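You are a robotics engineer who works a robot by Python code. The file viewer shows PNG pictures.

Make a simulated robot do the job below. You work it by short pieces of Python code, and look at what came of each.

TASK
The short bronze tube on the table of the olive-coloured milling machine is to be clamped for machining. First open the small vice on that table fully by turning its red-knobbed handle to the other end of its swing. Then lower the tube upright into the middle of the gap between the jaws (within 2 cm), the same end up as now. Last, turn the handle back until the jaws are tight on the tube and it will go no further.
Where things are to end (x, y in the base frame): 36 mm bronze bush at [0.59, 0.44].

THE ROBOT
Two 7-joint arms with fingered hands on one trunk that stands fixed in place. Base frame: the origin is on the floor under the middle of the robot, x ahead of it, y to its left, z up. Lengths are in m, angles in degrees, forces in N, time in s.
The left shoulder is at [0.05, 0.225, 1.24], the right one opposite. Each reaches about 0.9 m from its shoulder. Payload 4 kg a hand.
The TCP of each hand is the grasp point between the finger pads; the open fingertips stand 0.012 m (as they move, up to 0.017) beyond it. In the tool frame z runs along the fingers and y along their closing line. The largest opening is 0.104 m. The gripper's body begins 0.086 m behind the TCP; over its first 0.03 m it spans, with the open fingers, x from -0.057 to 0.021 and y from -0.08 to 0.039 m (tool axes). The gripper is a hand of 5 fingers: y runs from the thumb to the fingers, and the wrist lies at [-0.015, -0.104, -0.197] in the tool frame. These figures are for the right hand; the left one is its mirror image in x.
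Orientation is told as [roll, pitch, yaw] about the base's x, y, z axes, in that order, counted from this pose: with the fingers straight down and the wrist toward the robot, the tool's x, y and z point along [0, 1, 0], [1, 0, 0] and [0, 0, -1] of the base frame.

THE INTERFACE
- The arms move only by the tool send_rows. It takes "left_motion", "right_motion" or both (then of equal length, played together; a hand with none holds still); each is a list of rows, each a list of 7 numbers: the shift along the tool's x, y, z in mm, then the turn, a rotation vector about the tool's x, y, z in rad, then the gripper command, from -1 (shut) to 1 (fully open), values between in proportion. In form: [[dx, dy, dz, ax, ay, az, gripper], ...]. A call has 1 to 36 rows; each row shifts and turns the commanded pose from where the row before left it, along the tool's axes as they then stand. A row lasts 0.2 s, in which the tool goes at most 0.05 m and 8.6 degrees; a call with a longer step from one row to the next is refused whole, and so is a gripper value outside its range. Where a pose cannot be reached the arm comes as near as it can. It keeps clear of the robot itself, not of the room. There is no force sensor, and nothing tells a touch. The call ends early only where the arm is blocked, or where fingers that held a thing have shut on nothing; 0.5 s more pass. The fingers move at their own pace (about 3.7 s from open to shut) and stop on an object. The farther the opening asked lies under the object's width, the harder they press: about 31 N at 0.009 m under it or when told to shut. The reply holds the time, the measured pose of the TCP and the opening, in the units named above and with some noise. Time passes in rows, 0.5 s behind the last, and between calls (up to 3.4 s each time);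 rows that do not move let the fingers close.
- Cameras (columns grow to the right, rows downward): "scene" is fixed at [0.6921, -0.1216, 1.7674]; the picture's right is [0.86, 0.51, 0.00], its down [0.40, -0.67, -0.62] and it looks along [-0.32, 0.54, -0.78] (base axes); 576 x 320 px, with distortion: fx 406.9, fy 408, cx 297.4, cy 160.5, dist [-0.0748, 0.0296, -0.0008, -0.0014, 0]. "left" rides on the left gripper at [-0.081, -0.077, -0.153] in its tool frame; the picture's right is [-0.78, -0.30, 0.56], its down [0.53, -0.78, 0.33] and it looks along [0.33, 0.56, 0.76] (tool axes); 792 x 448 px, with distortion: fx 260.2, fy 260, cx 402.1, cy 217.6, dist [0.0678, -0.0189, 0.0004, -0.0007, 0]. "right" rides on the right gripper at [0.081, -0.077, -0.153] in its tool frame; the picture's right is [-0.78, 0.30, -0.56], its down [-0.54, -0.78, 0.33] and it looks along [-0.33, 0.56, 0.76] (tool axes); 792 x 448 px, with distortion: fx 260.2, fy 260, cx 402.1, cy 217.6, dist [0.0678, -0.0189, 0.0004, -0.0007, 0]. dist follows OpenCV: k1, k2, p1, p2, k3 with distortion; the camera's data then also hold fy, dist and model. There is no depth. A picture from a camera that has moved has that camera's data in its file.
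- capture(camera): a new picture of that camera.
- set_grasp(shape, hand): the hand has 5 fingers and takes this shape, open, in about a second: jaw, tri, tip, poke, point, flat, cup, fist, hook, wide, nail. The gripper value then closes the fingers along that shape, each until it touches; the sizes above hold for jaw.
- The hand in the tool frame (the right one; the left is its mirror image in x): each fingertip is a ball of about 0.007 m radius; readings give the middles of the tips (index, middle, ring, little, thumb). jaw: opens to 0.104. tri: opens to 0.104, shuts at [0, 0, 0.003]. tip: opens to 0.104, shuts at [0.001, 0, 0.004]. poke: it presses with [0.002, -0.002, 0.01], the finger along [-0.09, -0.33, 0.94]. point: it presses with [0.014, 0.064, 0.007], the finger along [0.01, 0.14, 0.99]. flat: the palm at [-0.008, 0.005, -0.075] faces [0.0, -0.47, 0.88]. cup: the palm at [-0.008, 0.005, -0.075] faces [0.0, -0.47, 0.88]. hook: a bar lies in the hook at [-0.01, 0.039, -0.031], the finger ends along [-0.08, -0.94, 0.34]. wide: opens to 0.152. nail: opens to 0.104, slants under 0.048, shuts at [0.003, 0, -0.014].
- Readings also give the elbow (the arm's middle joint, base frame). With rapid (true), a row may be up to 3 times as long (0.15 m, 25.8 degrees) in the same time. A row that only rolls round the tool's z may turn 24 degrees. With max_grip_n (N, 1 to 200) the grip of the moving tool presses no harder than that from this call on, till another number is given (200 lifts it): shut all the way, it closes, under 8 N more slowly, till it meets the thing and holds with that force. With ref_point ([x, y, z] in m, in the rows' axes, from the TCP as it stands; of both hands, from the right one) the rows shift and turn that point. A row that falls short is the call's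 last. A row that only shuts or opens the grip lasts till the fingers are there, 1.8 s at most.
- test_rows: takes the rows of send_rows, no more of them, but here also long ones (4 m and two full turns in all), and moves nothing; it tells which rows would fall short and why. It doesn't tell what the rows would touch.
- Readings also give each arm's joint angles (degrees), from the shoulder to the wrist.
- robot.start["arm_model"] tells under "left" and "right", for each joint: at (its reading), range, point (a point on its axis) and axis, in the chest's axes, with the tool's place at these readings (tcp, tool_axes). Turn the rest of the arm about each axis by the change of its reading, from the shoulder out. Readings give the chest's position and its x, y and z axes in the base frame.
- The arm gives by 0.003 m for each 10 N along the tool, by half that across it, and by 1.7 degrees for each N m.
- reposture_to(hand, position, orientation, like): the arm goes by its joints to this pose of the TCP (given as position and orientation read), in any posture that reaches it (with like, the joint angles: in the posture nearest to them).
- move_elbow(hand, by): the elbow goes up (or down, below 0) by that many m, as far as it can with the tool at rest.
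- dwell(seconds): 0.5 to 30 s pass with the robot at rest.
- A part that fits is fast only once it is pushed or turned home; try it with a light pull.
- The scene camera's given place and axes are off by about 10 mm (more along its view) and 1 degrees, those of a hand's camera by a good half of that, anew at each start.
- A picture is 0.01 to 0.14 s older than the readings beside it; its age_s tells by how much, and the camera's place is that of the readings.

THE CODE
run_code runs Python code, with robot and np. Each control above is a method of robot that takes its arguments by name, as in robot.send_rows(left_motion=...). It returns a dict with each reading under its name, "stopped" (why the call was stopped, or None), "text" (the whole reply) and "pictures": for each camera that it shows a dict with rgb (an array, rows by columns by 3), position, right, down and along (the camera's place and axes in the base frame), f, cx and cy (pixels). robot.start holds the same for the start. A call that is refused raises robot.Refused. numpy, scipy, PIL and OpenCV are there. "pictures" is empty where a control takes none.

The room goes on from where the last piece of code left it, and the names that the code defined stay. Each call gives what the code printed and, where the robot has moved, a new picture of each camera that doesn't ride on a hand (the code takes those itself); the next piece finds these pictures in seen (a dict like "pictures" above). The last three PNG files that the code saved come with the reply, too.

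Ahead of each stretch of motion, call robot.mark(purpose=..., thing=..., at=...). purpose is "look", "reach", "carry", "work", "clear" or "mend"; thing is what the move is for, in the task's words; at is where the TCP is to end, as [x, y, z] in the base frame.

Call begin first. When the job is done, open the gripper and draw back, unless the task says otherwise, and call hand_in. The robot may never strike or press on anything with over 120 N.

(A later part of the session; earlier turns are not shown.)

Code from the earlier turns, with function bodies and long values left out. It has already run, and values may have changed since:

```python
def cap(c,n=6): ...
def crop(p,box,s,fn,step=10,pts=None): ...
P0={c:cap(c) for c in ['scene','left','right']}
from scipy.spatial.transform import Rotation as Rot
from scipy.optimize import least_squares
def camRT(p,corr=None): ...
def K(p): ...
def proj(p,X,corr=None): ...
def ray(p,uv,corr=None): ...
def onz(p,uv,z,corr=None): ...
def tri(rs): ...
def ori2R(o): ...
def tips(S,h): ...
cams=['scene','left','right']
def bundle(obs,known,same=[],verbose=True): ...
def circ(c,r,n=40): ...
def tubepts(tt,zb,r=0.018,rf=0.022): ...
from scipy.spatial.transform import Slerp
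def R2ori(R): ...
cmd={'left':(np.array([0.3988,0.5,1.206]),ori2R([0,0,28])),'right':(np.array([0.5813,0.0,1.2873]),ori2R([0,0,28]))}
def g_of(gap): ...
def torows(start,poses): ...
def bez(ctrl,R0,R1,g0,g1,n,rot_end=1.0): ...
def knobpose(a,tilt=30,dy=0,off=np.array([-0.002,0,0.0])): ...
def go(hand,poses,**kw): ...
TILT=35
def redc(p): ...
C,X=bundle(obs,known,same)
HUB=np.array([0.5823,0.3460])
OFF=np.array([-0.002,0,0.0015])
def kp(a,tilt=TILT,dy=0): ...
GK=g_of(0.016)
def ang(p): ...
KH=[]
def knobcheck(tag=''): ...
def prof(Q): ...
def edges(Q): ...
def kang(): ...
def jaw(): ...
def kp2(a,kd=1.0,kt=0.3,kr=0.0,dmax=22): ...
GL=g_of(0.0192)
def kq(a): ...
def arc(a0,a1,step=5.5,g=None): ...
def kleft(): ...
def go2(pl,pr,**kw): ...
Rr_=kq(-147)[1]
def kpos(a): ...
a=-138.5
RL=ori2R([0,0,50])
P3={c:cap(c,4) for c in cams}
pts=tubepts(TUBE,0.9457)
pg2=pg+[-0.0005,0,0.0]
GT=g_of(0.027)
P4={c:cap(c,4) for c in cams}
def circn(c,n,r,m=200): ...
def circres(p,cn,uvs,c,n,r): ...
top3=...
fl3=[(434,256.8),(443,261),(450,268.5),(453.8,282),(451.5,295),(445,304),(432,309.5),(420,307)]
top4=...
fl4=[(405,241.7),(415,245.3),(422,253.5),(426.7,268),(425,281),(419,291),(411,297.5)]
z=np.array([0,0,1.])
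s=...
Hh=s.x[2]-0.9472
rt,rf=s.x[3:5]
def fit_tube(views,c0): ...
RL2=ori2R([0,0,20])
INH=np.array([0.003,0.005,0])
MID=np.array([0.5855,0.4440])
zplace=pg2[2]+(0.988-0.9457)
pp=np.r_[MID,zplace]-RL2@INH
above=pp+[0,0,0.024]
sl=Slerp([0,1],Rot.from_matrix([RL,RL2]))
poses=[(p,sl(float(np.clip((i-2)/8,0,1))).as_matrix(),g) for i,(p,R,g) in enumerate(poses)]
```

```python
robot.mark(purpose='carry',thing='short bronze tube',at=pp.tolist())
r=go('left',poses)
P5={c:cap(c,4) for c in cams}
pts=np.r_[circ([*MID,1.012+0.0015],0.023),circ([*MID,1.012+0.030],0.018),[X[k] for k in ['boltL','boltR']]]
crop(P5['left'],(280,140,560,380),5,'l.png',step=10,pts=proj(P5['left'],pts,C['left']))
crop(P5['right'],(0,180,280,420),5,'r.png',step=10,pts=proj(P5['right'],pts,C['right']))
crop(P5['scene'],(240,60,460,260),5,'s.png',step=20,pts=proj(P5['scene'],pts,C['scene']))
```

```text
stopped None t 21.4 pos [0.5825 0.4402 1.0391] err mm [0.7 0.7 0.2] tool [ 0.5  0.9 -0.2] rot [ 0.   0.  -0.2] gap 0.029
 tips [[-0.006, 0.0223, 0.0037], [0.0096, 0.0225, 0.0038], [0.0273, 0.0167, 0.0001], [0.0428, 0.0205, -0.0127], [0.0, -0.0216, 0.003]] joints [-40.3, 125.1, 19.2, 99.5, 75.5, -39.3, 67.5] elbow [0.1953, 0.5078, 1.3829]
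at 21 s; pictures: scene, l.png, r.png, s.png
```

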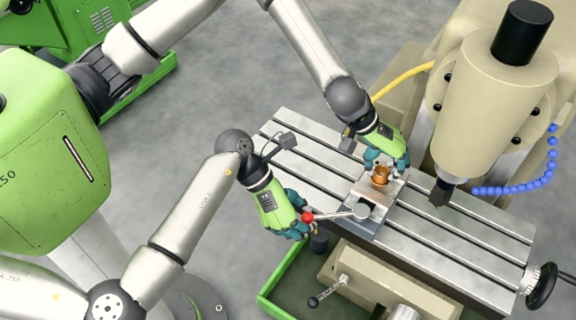

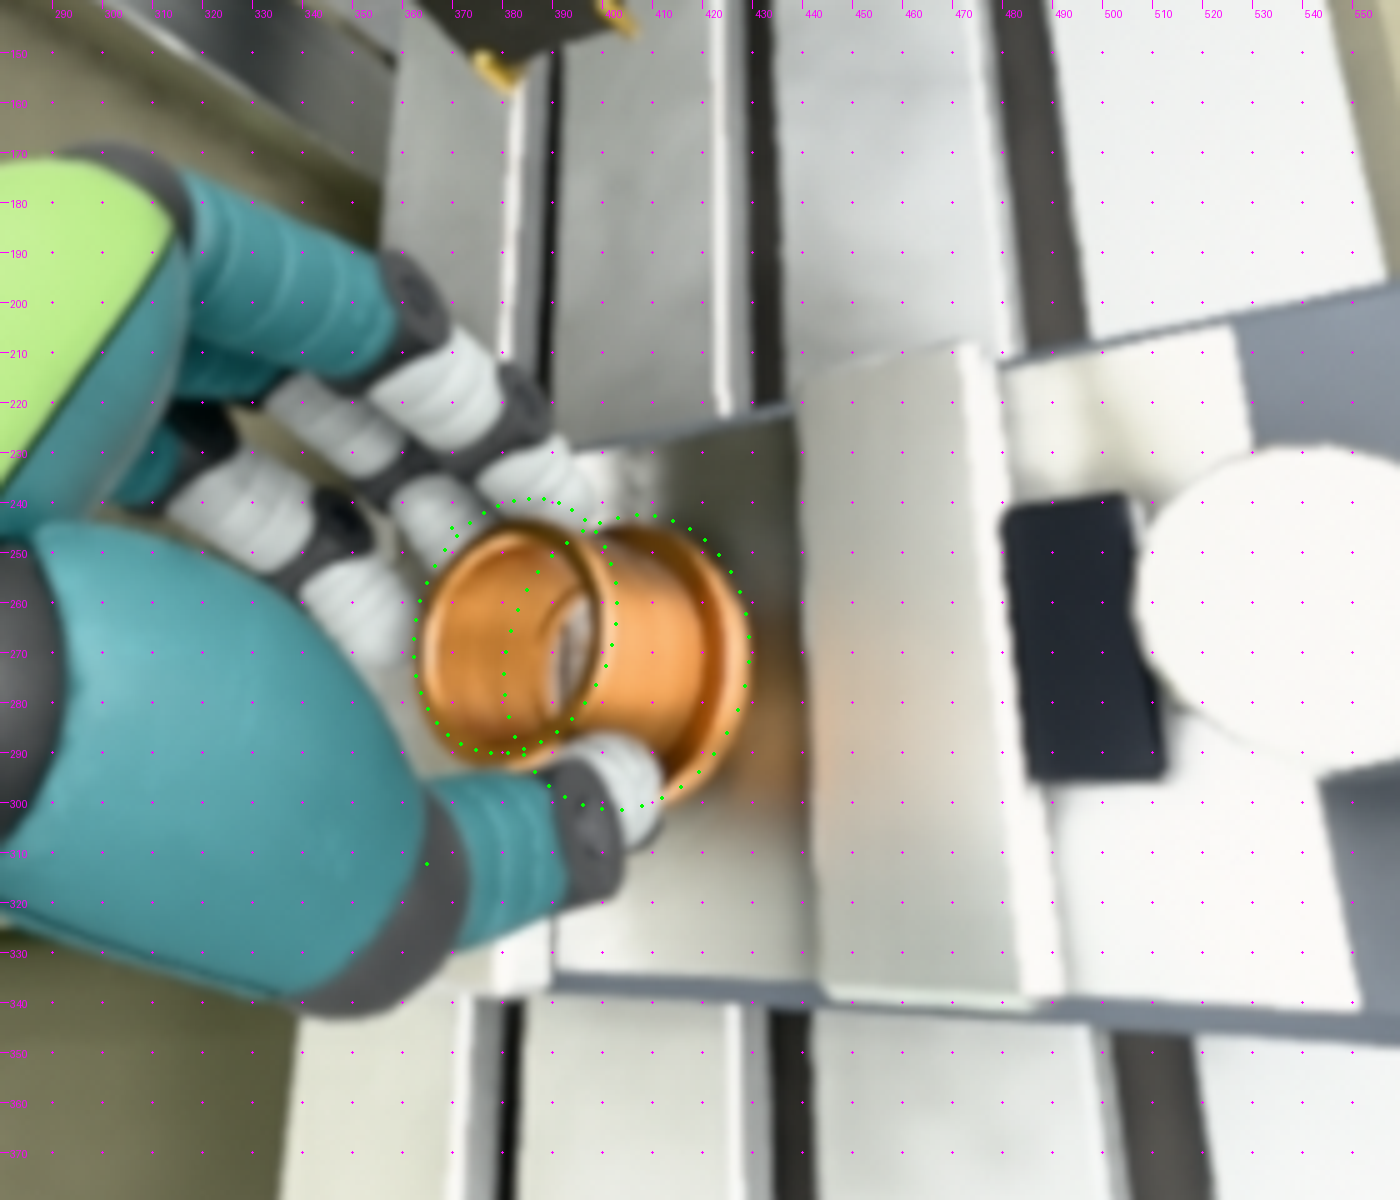

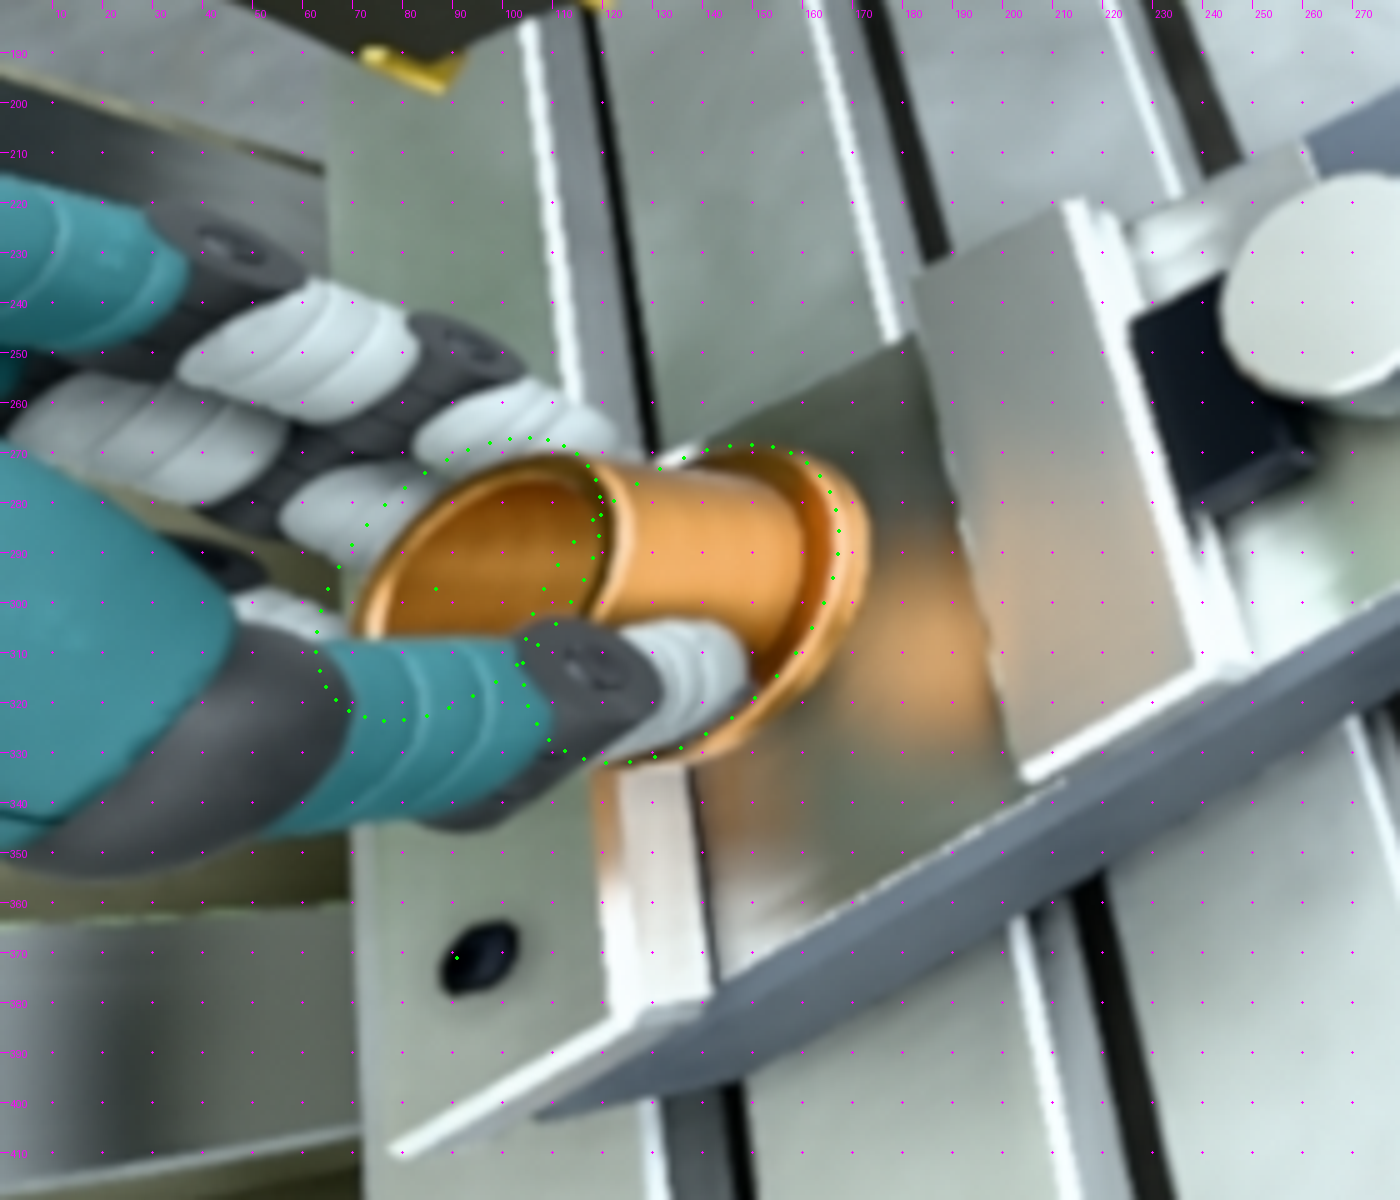

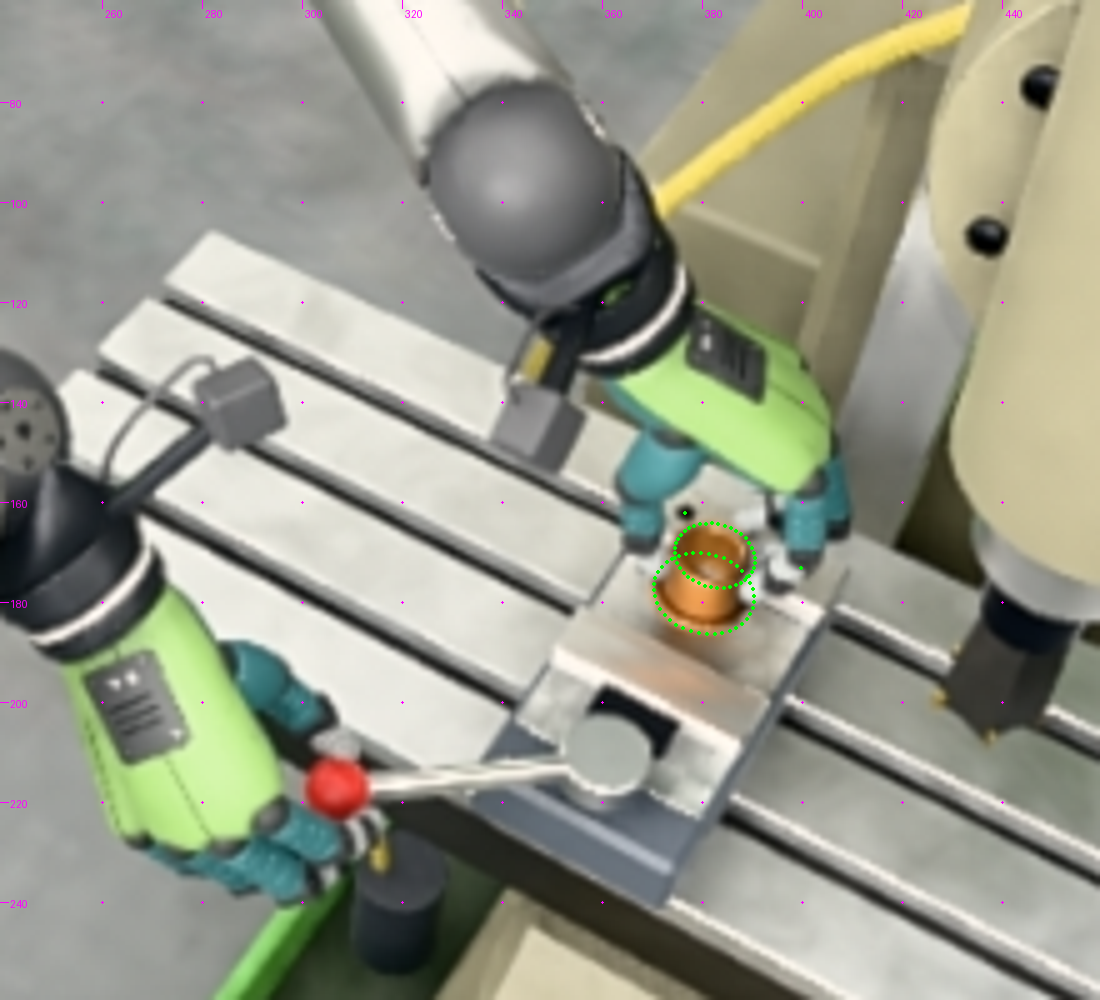

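```python
pp2=pp+[0.001,0.001,-0.0015]
r=go('left',bez([cmd['left'][0],pp2],RL2,RL2,GT,GT,5))
P6={c:cap(c,4) for c in cams}
pts=np.r_[circ([*MID,0.988+0.0015],0.023),circ([*MID,0.988+0.030],0.018),[X[k] for k in ['boltL','boltR','bedNL','bedNR']]]
crop(P6['left'],(280,140,560,380),5,'l.png',step=10,pts=proj(P6['left'],pts,C['left']))
crop(P6['right'],(0,180,280,420),5,'r.png',step=10,pts=proj(P6['right'],pts,C['right']))
```

```text
stopped None t 22.9 pos [0.5828 0.438  1.014 ] err mm [-0.  -2.5  0.6] tool [-2.3 -0.9 -0.6] rot [ 0.   0.  -0.2] gap 0.0286
 tips [[-0.006, 0.0223, 0.0037], [0.0112, 0.0232, 0.0044], [0.0273, 0.0167, 0.0001], [0.0432, 0.0195, -0.0128], [0.0, -0.0216, 0.003]] joints [-43.9, 125.3, 19.4, 99.1, 71.5, -37.3, 71.3] elbow [0.2077, 0.5071, 1.3761]
at 23 s; pictures: scene, l.png, r.png
```

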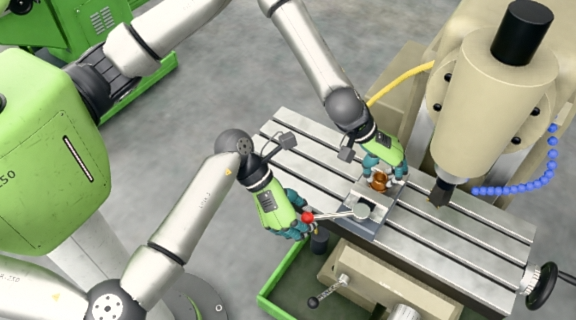

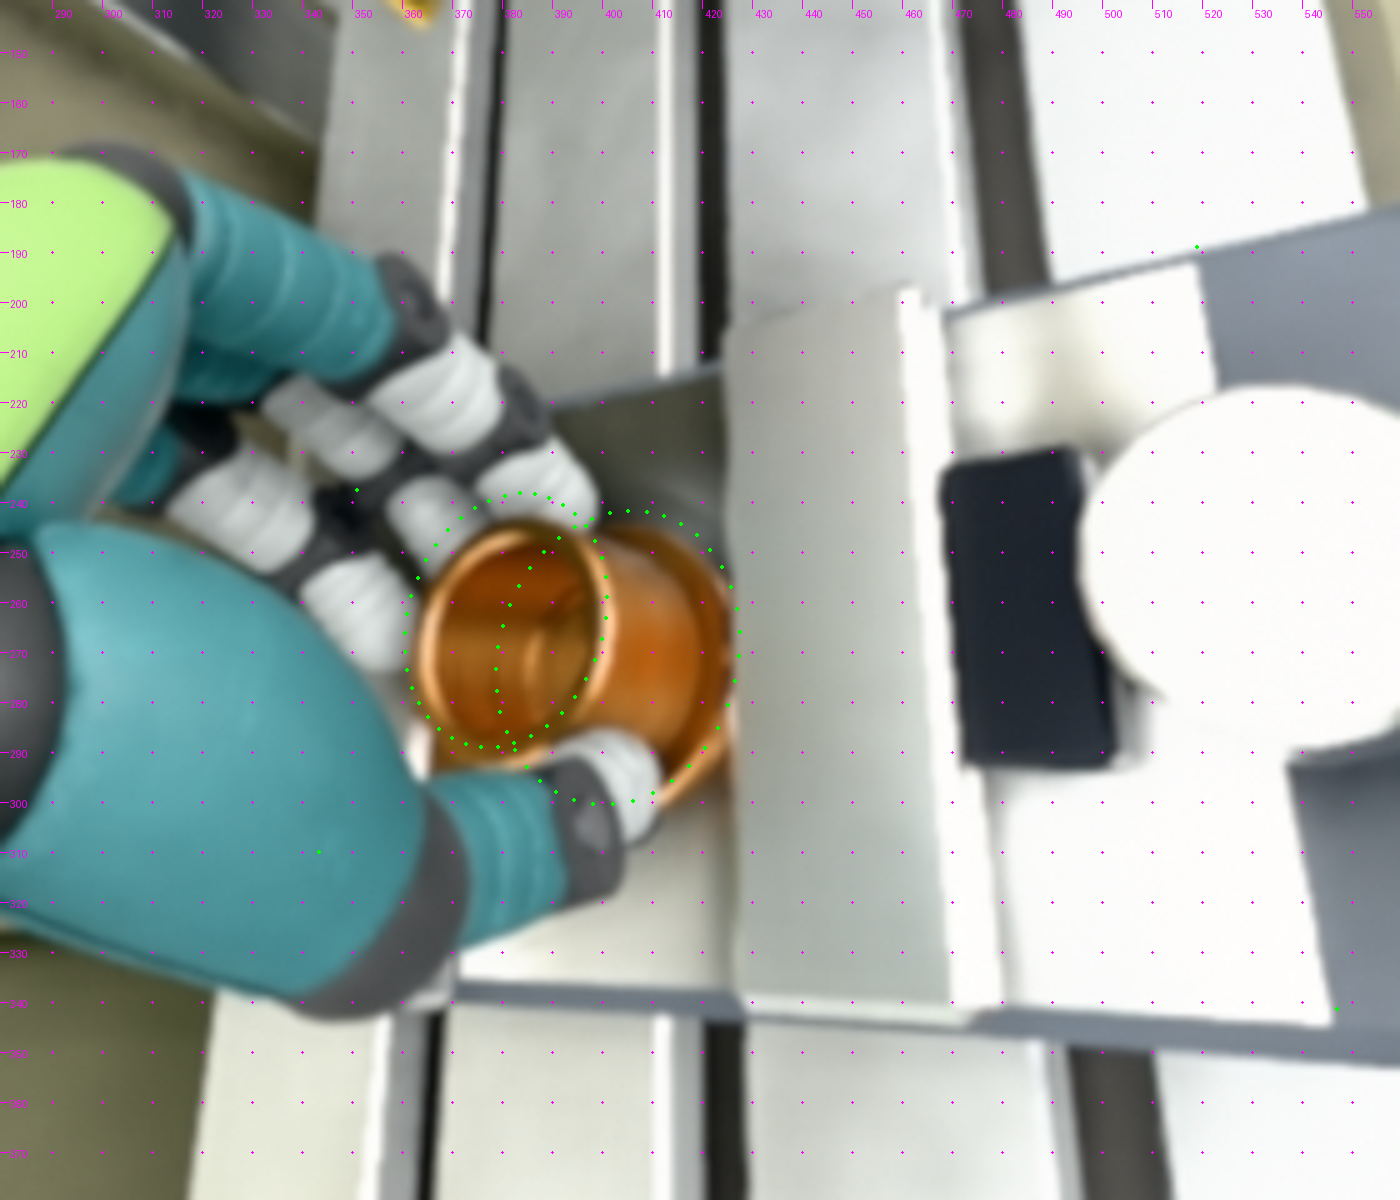

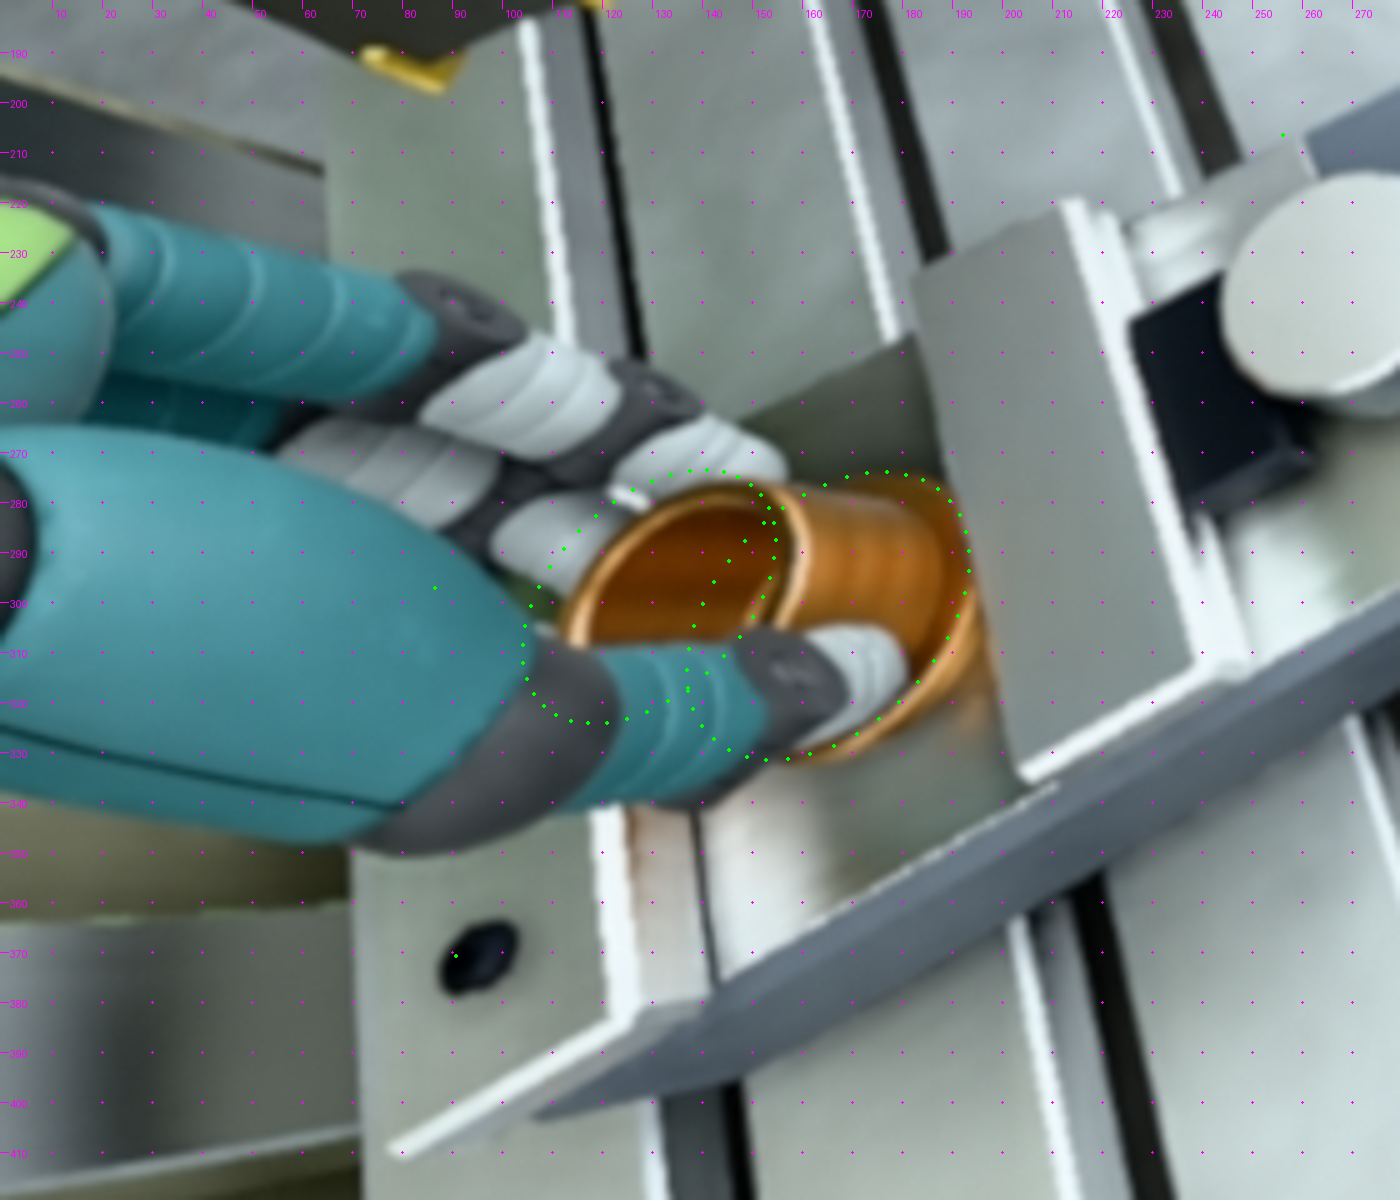

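```python
print('cable end',tri([ray(P0['scene'],(432,62),C['scene']),ray(P0['left'],(305,76),C['left'])]))
home=np.array([0.46,0.53,1.13]); RL3=ori2R([0,0,28]); GO=g_of(0.056)
poses=[(pp2,RL2,GO)]+bez([pp2,pp2+[0,0,0.06],pp2+[0,0,0.11],home],RL2,RL3,GO,GO,10)
print(robot.test_rows(left_motion=torows(cmd['left'],poses))['text'])
robot.mark(purpose='clear',thing='short bronze tube',at=home.tolist())
r=go('left',poses)
P7={c:cap(c,4) for c in cams}
crop(P7['left'],(440,40,792,300),4,'l.png',step=10,pts=proj(P7['left'],pts,C['left']))
crop(P7['right'],(60,160,480,420),4,'r.png',step=10,pts=proj(P7['right'],pts,C['right']))
print(r['right_position'],r['right_orientation'],R2ori(cmd['right'][1]),cmd['right'][0],r['right_fingertips'],kang(),redc(P7['scene']))
```

```text
cable end (array([0.5919, 0.6052, 1.2427]), [np.float64(0.004350464250480732), np.float64(0.004350464250480413)])
every row is in reach
left fingertips at the last pose, as now bent (base frame): [[0.482, 0.535, 1.126], [0.475, 0.55, 1.126], [0.462, 0.561, 1.13], [0.457, 0.577, 1.143], [0.441, 0.519, 1.127]]
stopped None t 26.6 pos [0.4612 0.5287 1.1301] err mm [ 1.2 -1.3  0.1] tool [-1.7  0.4 -0.1] rot [ 0.1 -0.  -0.1] gap 0.0556
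 tips [[-0.0064, 0.0356, 0.0036], [0.011, 0.0348, 0.0038], [0.0274, 0.0358, 0.0002], [0.0426, 0.0378, -0.012], [-0.0002, -0.0358, 0.0034]] joints [16.7, 108.6, -15.6, 110.6, 79.2, -60.1, 51.4] elbow [0.0398, 0.558, 1.3477]
[0.4935, 0.2673, 1.0221] [37.3, 13.8, -48.8] [ 37.1984  13.7201 -48.6772] [0.4924 0.2657 1.0223] [[0.0066, 0.0199, 0.0051], [-0.011, 0.0203, 0.0031], [-0.0268, 0.0129, 0.0001], [-0.0424, 0.0143, -0.0132], [0.0018, -0.0171, 0.0031]] (np.float64(-136.27972540555655), array([400.8916, 265.6061])) (array([307.    , 217.0438]), np.int32(137))
at 27 s; pictures: scene, l.png, r.png
```

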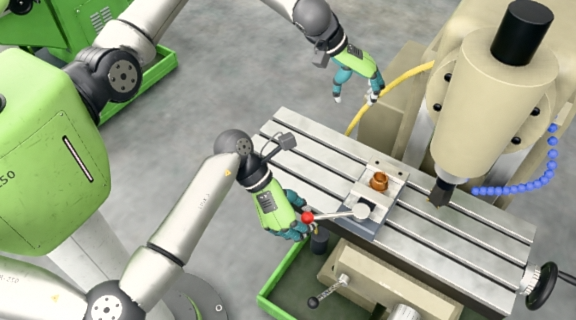

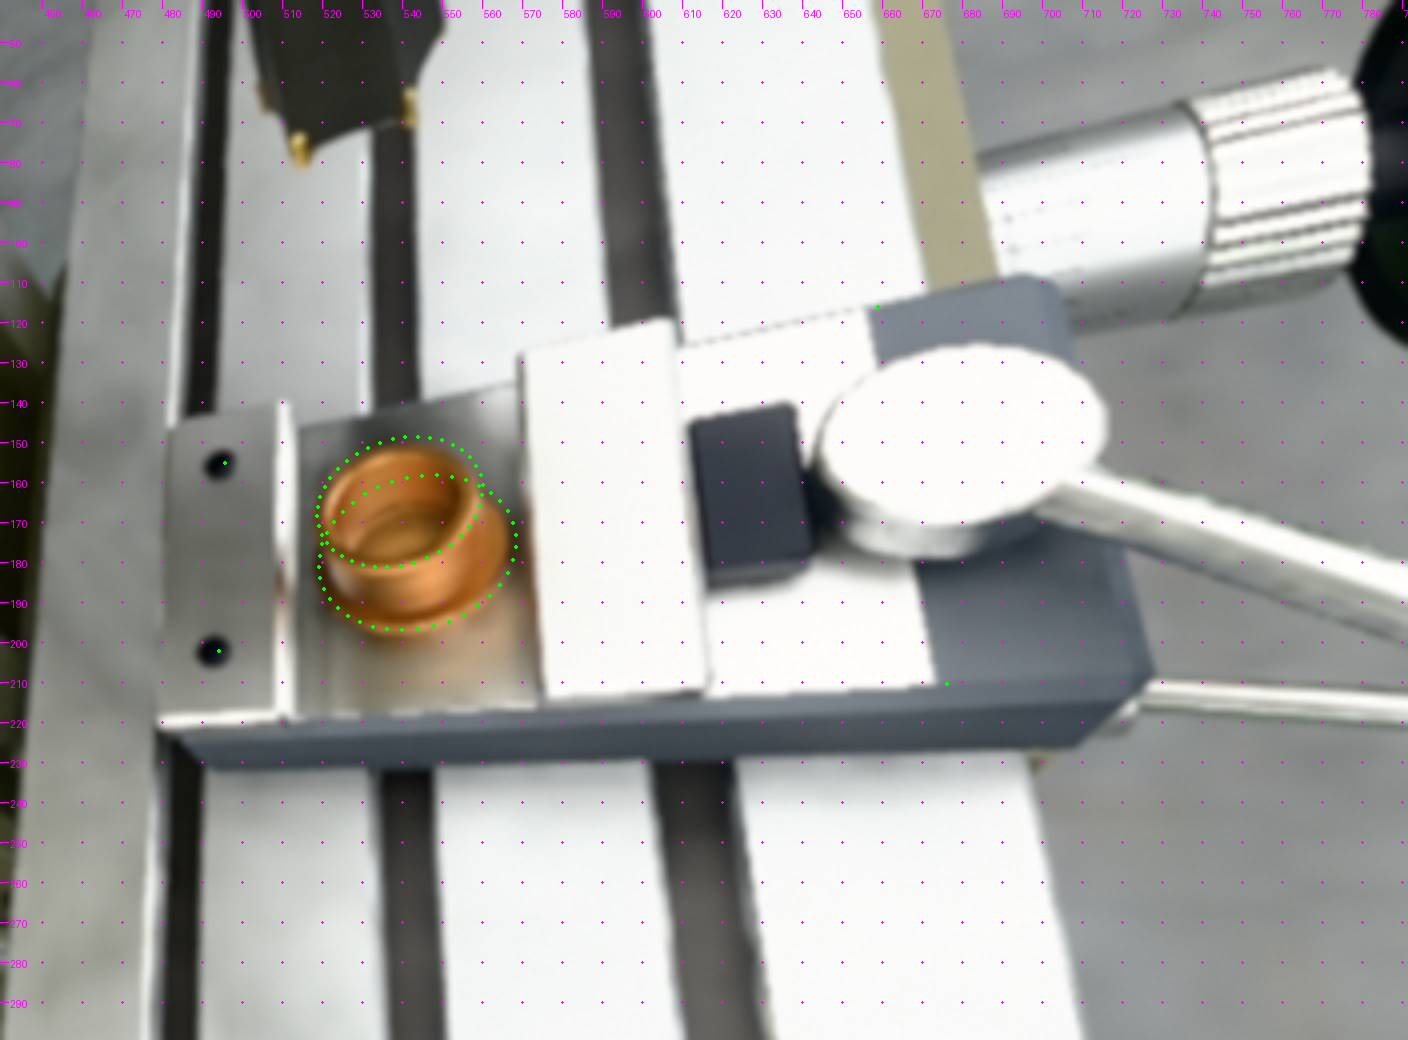

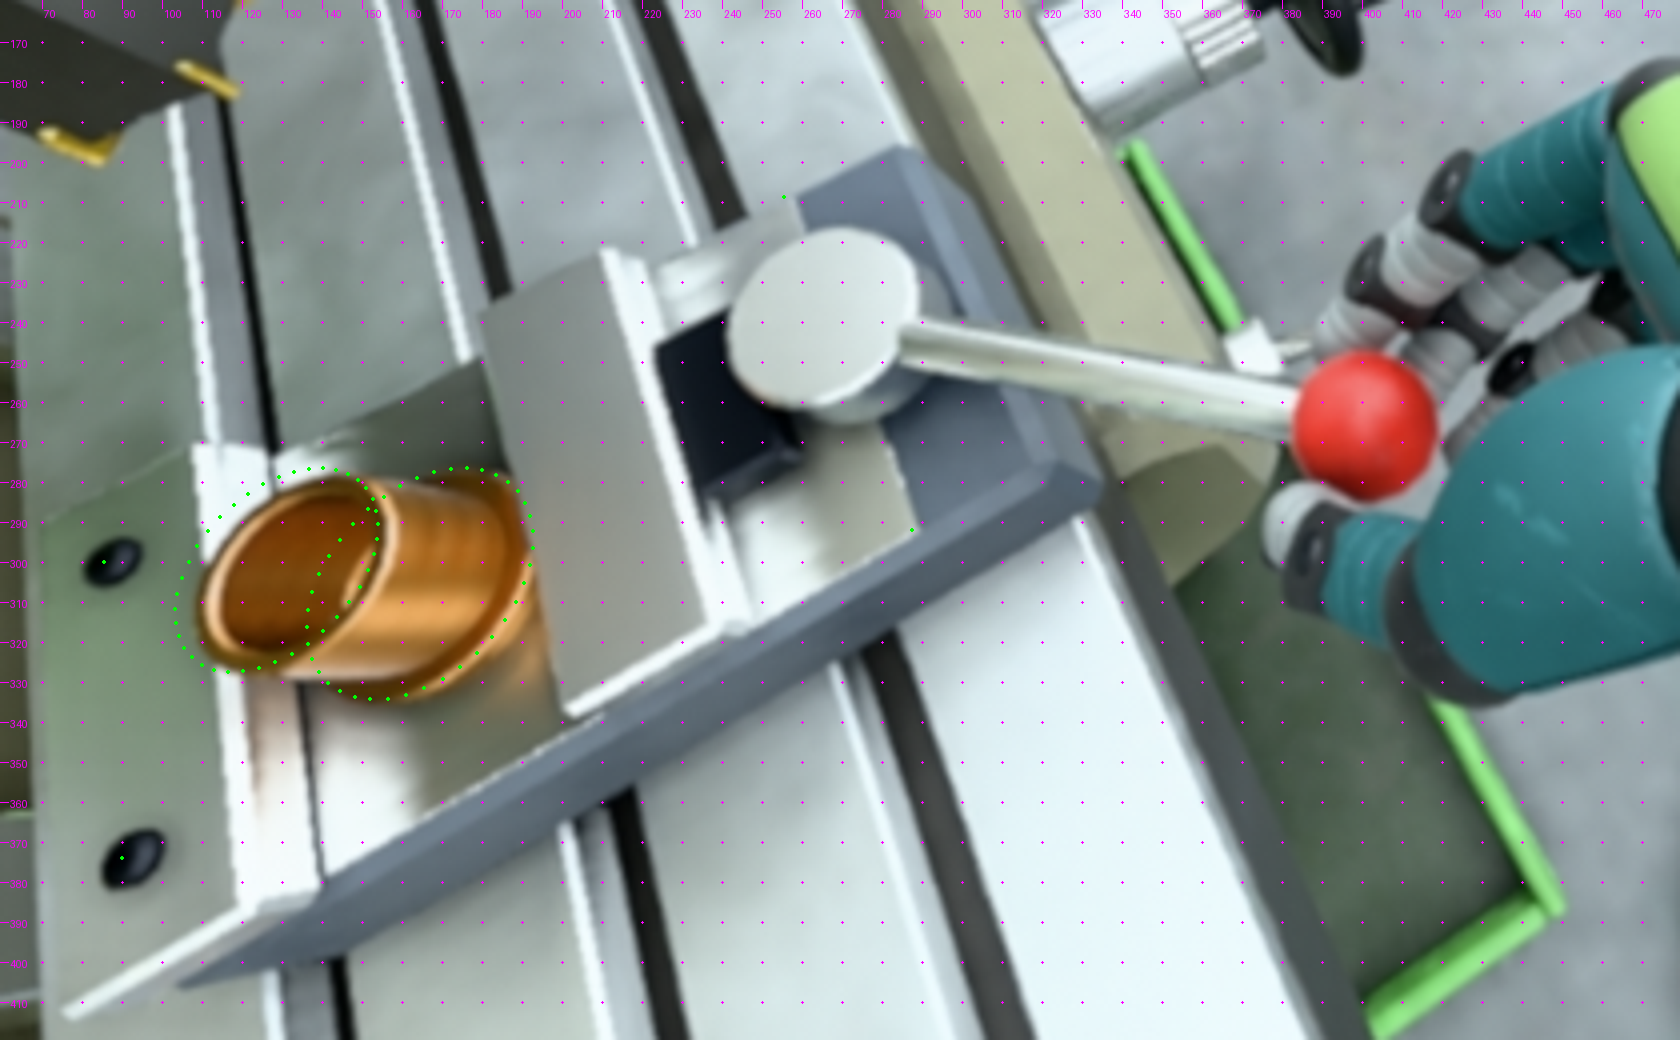

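```python
def kc(a):
    # swivel from the opening is undone over the first 45 degrees of the way back
    w=float(np.clip((-93.5-a)/45,0,1))
    p,R=knobpose(a,TILT,0,np.zeros(3))
    Rrel=knobpose(-138.5,TILT,0)[1].T@Rr_
    R=R@Rot.from_rotvec(Rot.from_matrix(Rrel).as_rotvec()*w).as_matrix()
    return kpos(a)-R@OFF,R
def arcc(a0,a1,step,g):
    n=int(np.ceil(abs(a1-a0)/step)); return [(*kc(x),g) for x in np.linspace(a0,a1,n+1)[1:]]
poses=arcc(a,-78,5.1,GL); poses=[(p,R,GK if i>=len(poses)-3 else g) for i,(p,R,g) in enumerate(poses)]
t=robot.test_rows(right_motion=torows(cmd['right'],poses+arcc(-78,-52,4,GK)))['text']; print(t,len(poses))
t=robot.test_rows(right_motion=torows(cmd['right'],poses))['text']; assert 'every row' in t
def edges2(p):
    pr=p['rgb'].astype(float).mean(2)[203:210,500:620].mean(0); pb=p['rgb'].astype(float).mean(2)[155:175,575:660].mean(0); o=[]
    for q,x0 in [(pr,500),(pb,575)]:
        d=np.diff(q)
        for i in range(2,len(d)-2):
            if abs(d[i])>15 and abs(d[i])>=abs(d[i-1]) and abs(d[i])>abs(d[i+1]):
                w=np.clip(d[i-2:i+3]*np.sign(d[i]),0,None); o.append((round(x0+.5+i+float((w*np.arange(-2,3)).sum()/w.sum()),2),int(d[i])))
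    return o
print(edges2(P7['left']))
robot.mark(purpose='work',thing='red-knobbed handle of the vice (clamp the tube)',at=kc(-68)[0].tolist())
r=go('right',poses); a=-78
P8={c:cap(c,4) for c in cams}
print(kang(),edges2(P8['left']))
crop(P8['left'],(470,110,670,240),7,'l.png',step=10)
crop(P8['right'],(60,120,480,380),4,'r.png',step=20)
```

```text
every row is in reach
right fingertips at the last pose, as now bent (base frame): [[0.667, 0.27, 1.022], [0.676, 0.259, 1.013], [0.68, 0.242, 1.007], [0.694, 0.228, 1.008], [0.641, 0.243, 1.021]] 12
[(508.12, 47), (513.02, -43), (575.33, 59), (615.42, -16), (612.92, -46), (646.66, 17), (651.41, 19)]
stopped None t 29.7 pos [0.5996 0.2322 1.0242] err mm [-7.7  4.   1.8] tool [ 5.6 -6.7  1.7] rot [ 0.7 -0.  -0.3] gap 0.0189
 tips [[0.0046, 0.0118, 0.0031], [-0.0117, 0.0147, 0.0028], [-0.0271, 0.0112, -0.0005], [-0.0416, 0.014, -0.0122], [0.0011, -0.0226, 0.0039]] joints [82.1, 2.0, -89.5, 72.1, 60.3, -43.0, 79.9] elbow [0.3976, -0.2145, 1.1903]
(np.float64(-82.76926173568272), array([400.7769, 277.1283])) [(508.85, 33), (513.47, -45), (563.14, 57), (599.31, -49), (626.7, 56), (642.49, -41)]
at 30 s; pictures: scene, l.png, r.png
```

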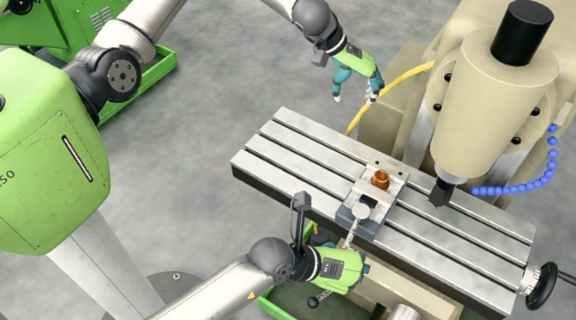

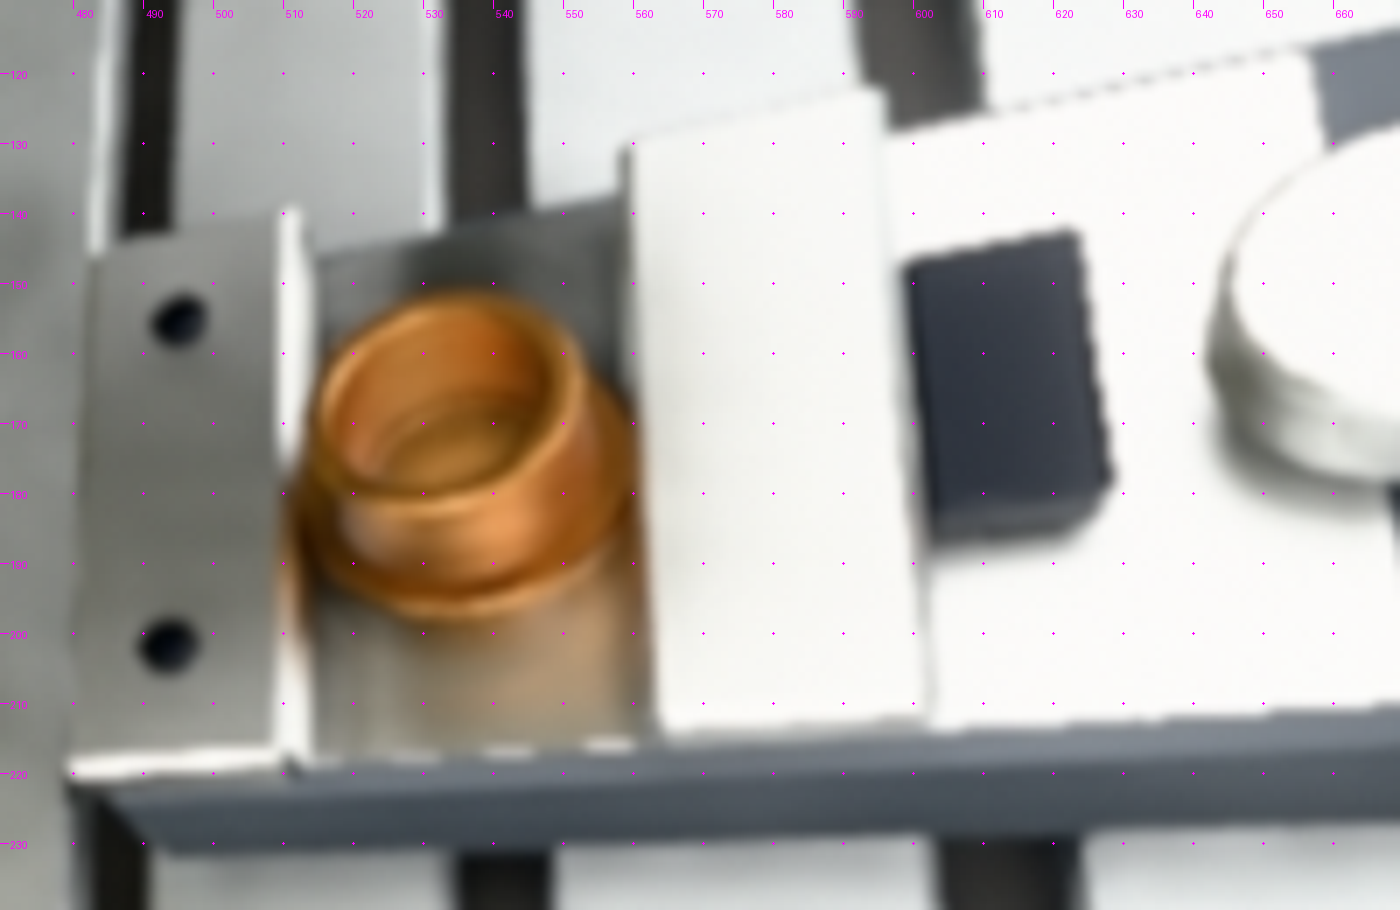

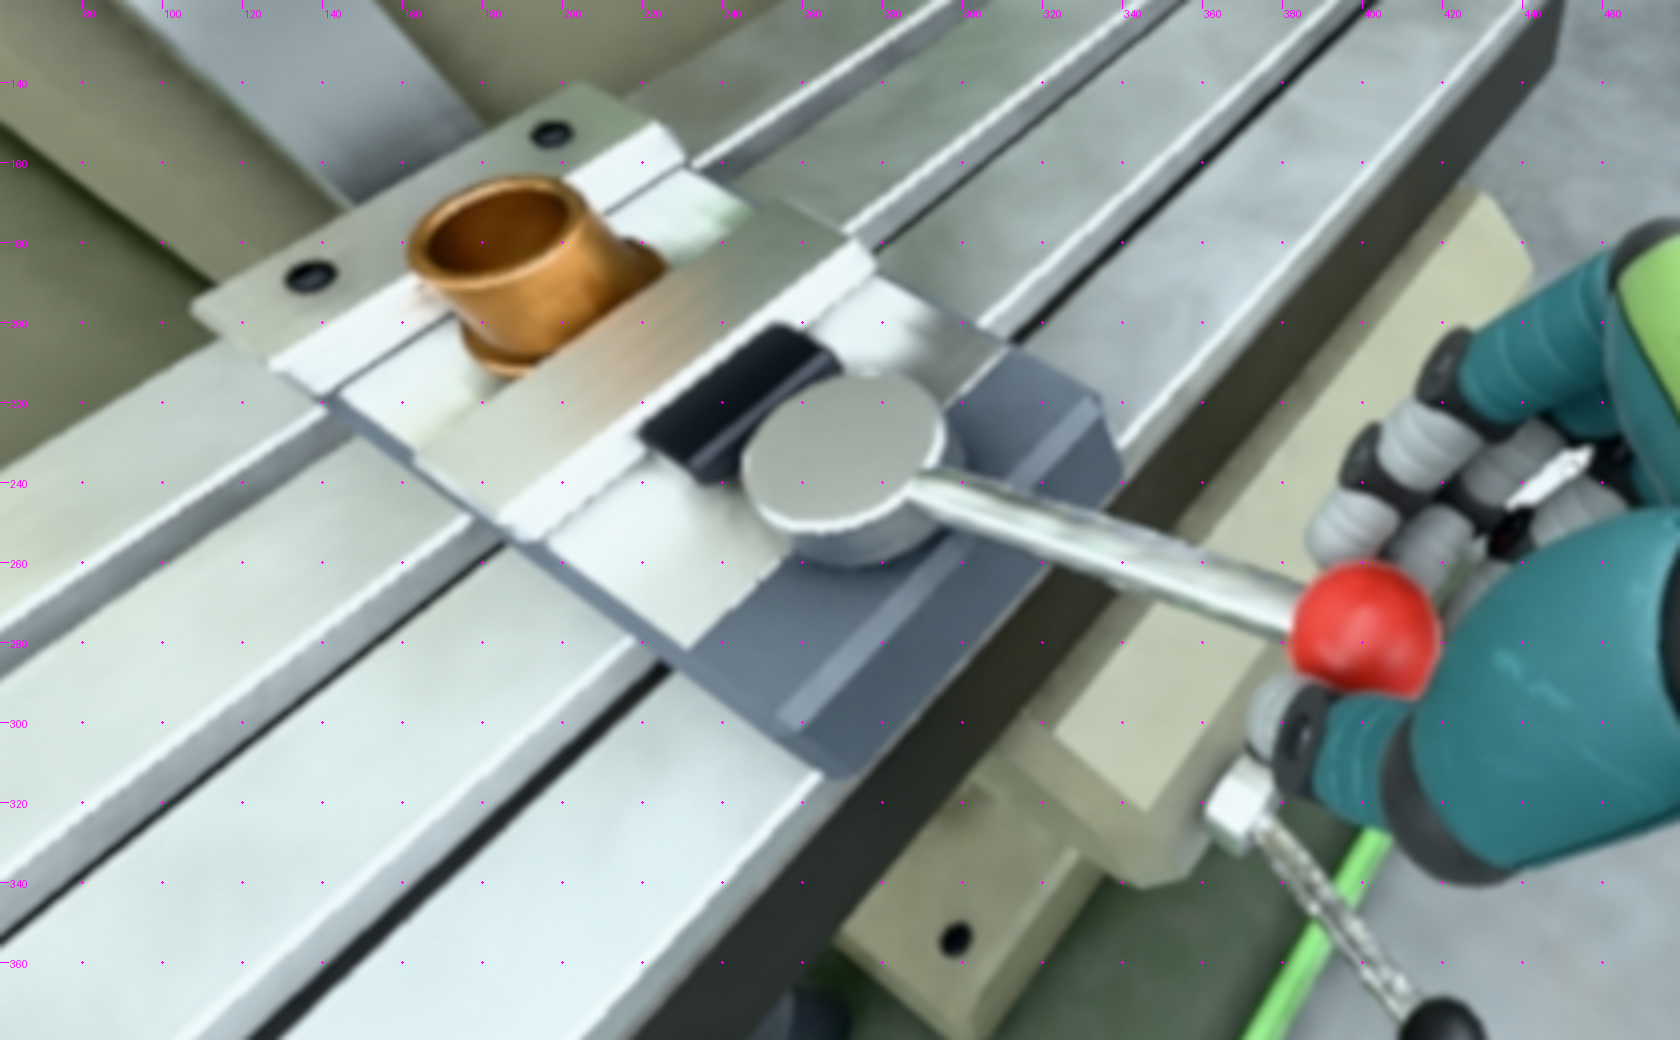

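```python
u,n=redc(P8['right']); k=onz(P8['right'],u,1.0207,C['right']); print(k,n,np.linalg.norm(k[:2]-HUB),ang(k))
R_=ori2R(r['right_orientation']); print('ball in tool',R_.T@(k-r['right_position']))
print(proj(P8['right'],[X[k] for k in ['boltL','boltR','hub','bedNL']],C['right']),'seen (137,188.3) (197.3,153) (270.5,232) (231,281.5)')
for Qx in KH: 
    u,n=redc(Qx['right']); print(u,n)
crop(P8['scene'],(290,150,420,310),7,'s.png',step=10,pts=proj(P8['scene'],np.array([np.r_[HUB+s*np.array([np.cos(np.radians(x)),np.sin(np.radians(x))]),1.0207-0.017*(0.121-s)/0.1] for x in [-90,-85,-80] for s in np.linspace(0.03,0.121,8)]),C['scene']))
print(r['text'])
```

```text
[0.5974 0.2269 1.0207] 1006 0.12005543469799997 -82.76241166591133
ball in tool [-0.0059 -0.0033  0.0002]
[[136.099  188.3626]
 [196.5556 152.6322]
 [270.0322 232.3554]
 [230.4643 282.1123]] seen (137,188.3) (197.3,153) (270.5,232) (231,281.5)
[399.6002 268.7843] 1043
[400.9755 265.1855] 1019
[400.0833 265.5069] 1008
[400.5294 265.7463] 1005
[407.6587 257.1806] 1052
clock: 29.7
left_position: [0.458, 0.5288, 1.1325]
left_orientation: [0.0, 0.0, 28.1]
left_finger_gap: 0.0556
left_shape: jaw
left_fingertips: [[-0.0064, 0.0356, 0.0036], [0.011, 0.0348, 0.0038], [0.0274, 0.0358, 0.0002], [0.0426, 0.0378, -0.012], [-0.0002, -0.0358, 0.0034]]
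left_joint angles: [16.8, 108.6, -15.7, 110.6, 79.3, -59.9, 51.4]
left_elbow: [0.0384, 0.5588, 1.3486]
right_position: [0.5996, 0.2322, 1.0242]
right_orientation: [35.0, 0.4, 12.6]
right_finger_gap: 0.0189
right_shape: jaw
right_fingertips: [[0.0046, 0.0118, 0.0031], [-0.0117, 0.0147, 0.0028], [-0.0271, 0.0112, -0.0005], [-0.0416, 0.014, -0.0122], [0.0011, -0.0226, 0.0039]]
right_joint angles: [82.1, 2.0, -89.5, 72.1, 60.3, -43.0, 79.9]
right_elbow: [0.3976, -0.2145, 1.1903]
right joints allow a turn about the tool's z of: [70.0, -20.0]
chest position: [-0.0004, 0.0003, 1.2398]
chest axes: [[1.0, 0.0001, 0.001], [-0.0001, 1.0, 0.0001], [-0.001, -0.0001, 1.0]]
at 30 s; pictures: s.png
```

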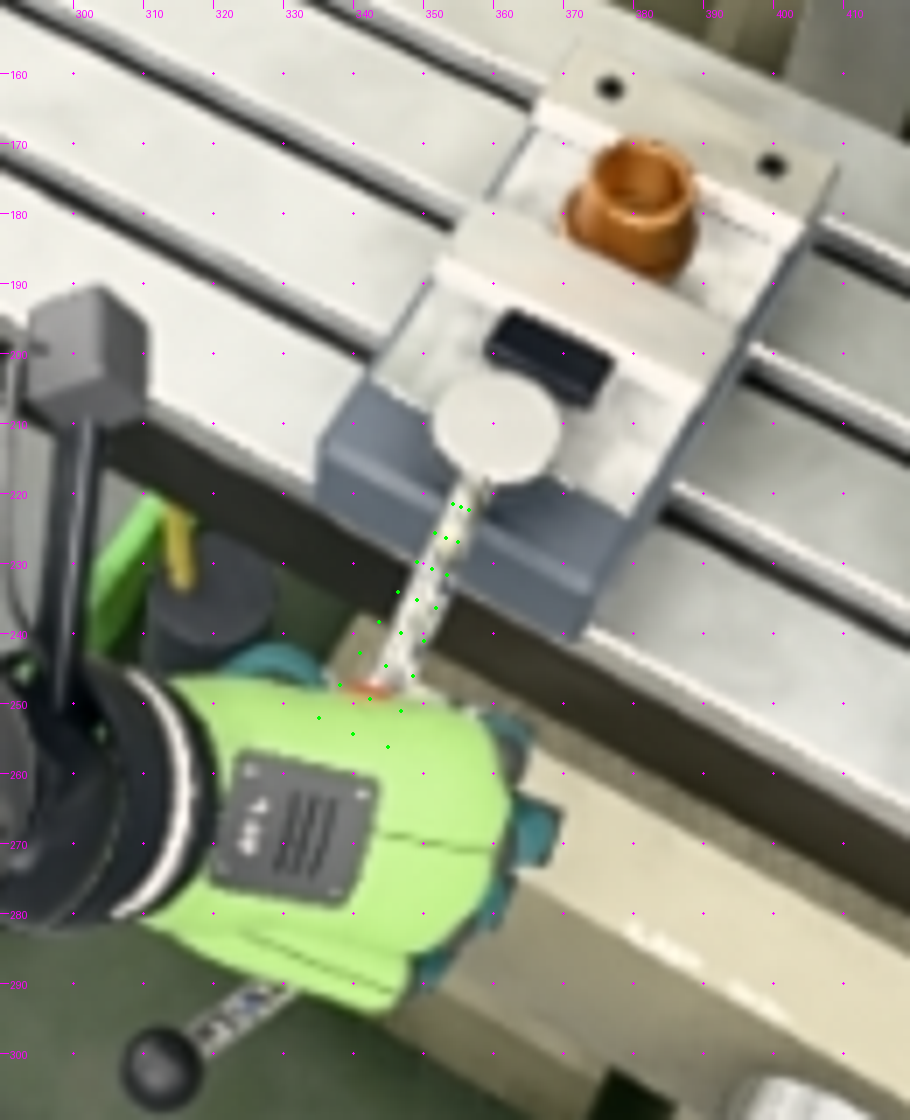

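```python
def rodang(p):
    from scipy.ndimage import map_coordinates
    g=p['rgb'].astype(float).mean(2); out=[]
    for s in [0.04,0.05,0.06,0.07]:
        xs=np.arange(-105,-55,0.1)
        Pw=np.c_[HUB[0]+s*np.cos(np.radians(xs)),HUB[1]+s*np.sin(np.radians(xs)),np.full(len(xs),1.0207-0.17*(0.121-s))]
        uv=proj(p,Pw,C['scene']); v=map_coordinates(g,[uv[:,1],uv[:,0]],order=1); w=np.clip(v-160,0,30)
        out.append(round(float((w*xs).sum()/w.sum()),2))
    return out
print(rodang(P8['scene']))
def kc2(a,dx):
    p,R=kc(a); return p+R[:,0]*dx,R
r=go('right',[(*kc2(-76.5,-0.002),GK),(*kc2(-74.5,-0.0035),GK)]); a=-74.5
P9={c:cap(c,4) for c in cams}
print(kang(),edges2(P9['left']),rodang(P9['scene']))
crop(P9['left'],(470,110,670,240),7,'l.png',step=10)
crop(P9['right'],(60,120,480,380),4,'r.png',step=20)
```

```text
[-83.91, -86.53, -84.9, -83.88]
stopped None t 30.6 pos [0.6078 0.2318 1.0235] err mm [-7.5  4.6  3.1] tool [ 7.1 -5.9  1.1] rot [ 0.4  0.3 -0.1] gap 0.0196
 tips [[0.0067, 0.01, 0.0019], [-0.0108, 0.0141, 0.0035], [-0.0271, 0.0112, -0.0005], [-0.0416, 0.014, -0.0122], [0.0024, -0.0273, 0.0039]] joints [81.8, 1.5, -88.8, 68.6, 66.0, -40.8, 71.3] elbow [0.3941, -0.2126, 1.1882]
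(np.float64(-80.68773737489568), array([396.6952, 280.9143])) [(508.71, 30), (513.39, -48), (562.55, 64), (598.88, -50), (625.91, 56), (641.95, -38), (647.95, 15)] [-83.0, -83.13, -82.37, -82.87]
at 31 s; pictures: scene, l.png, r.png
```

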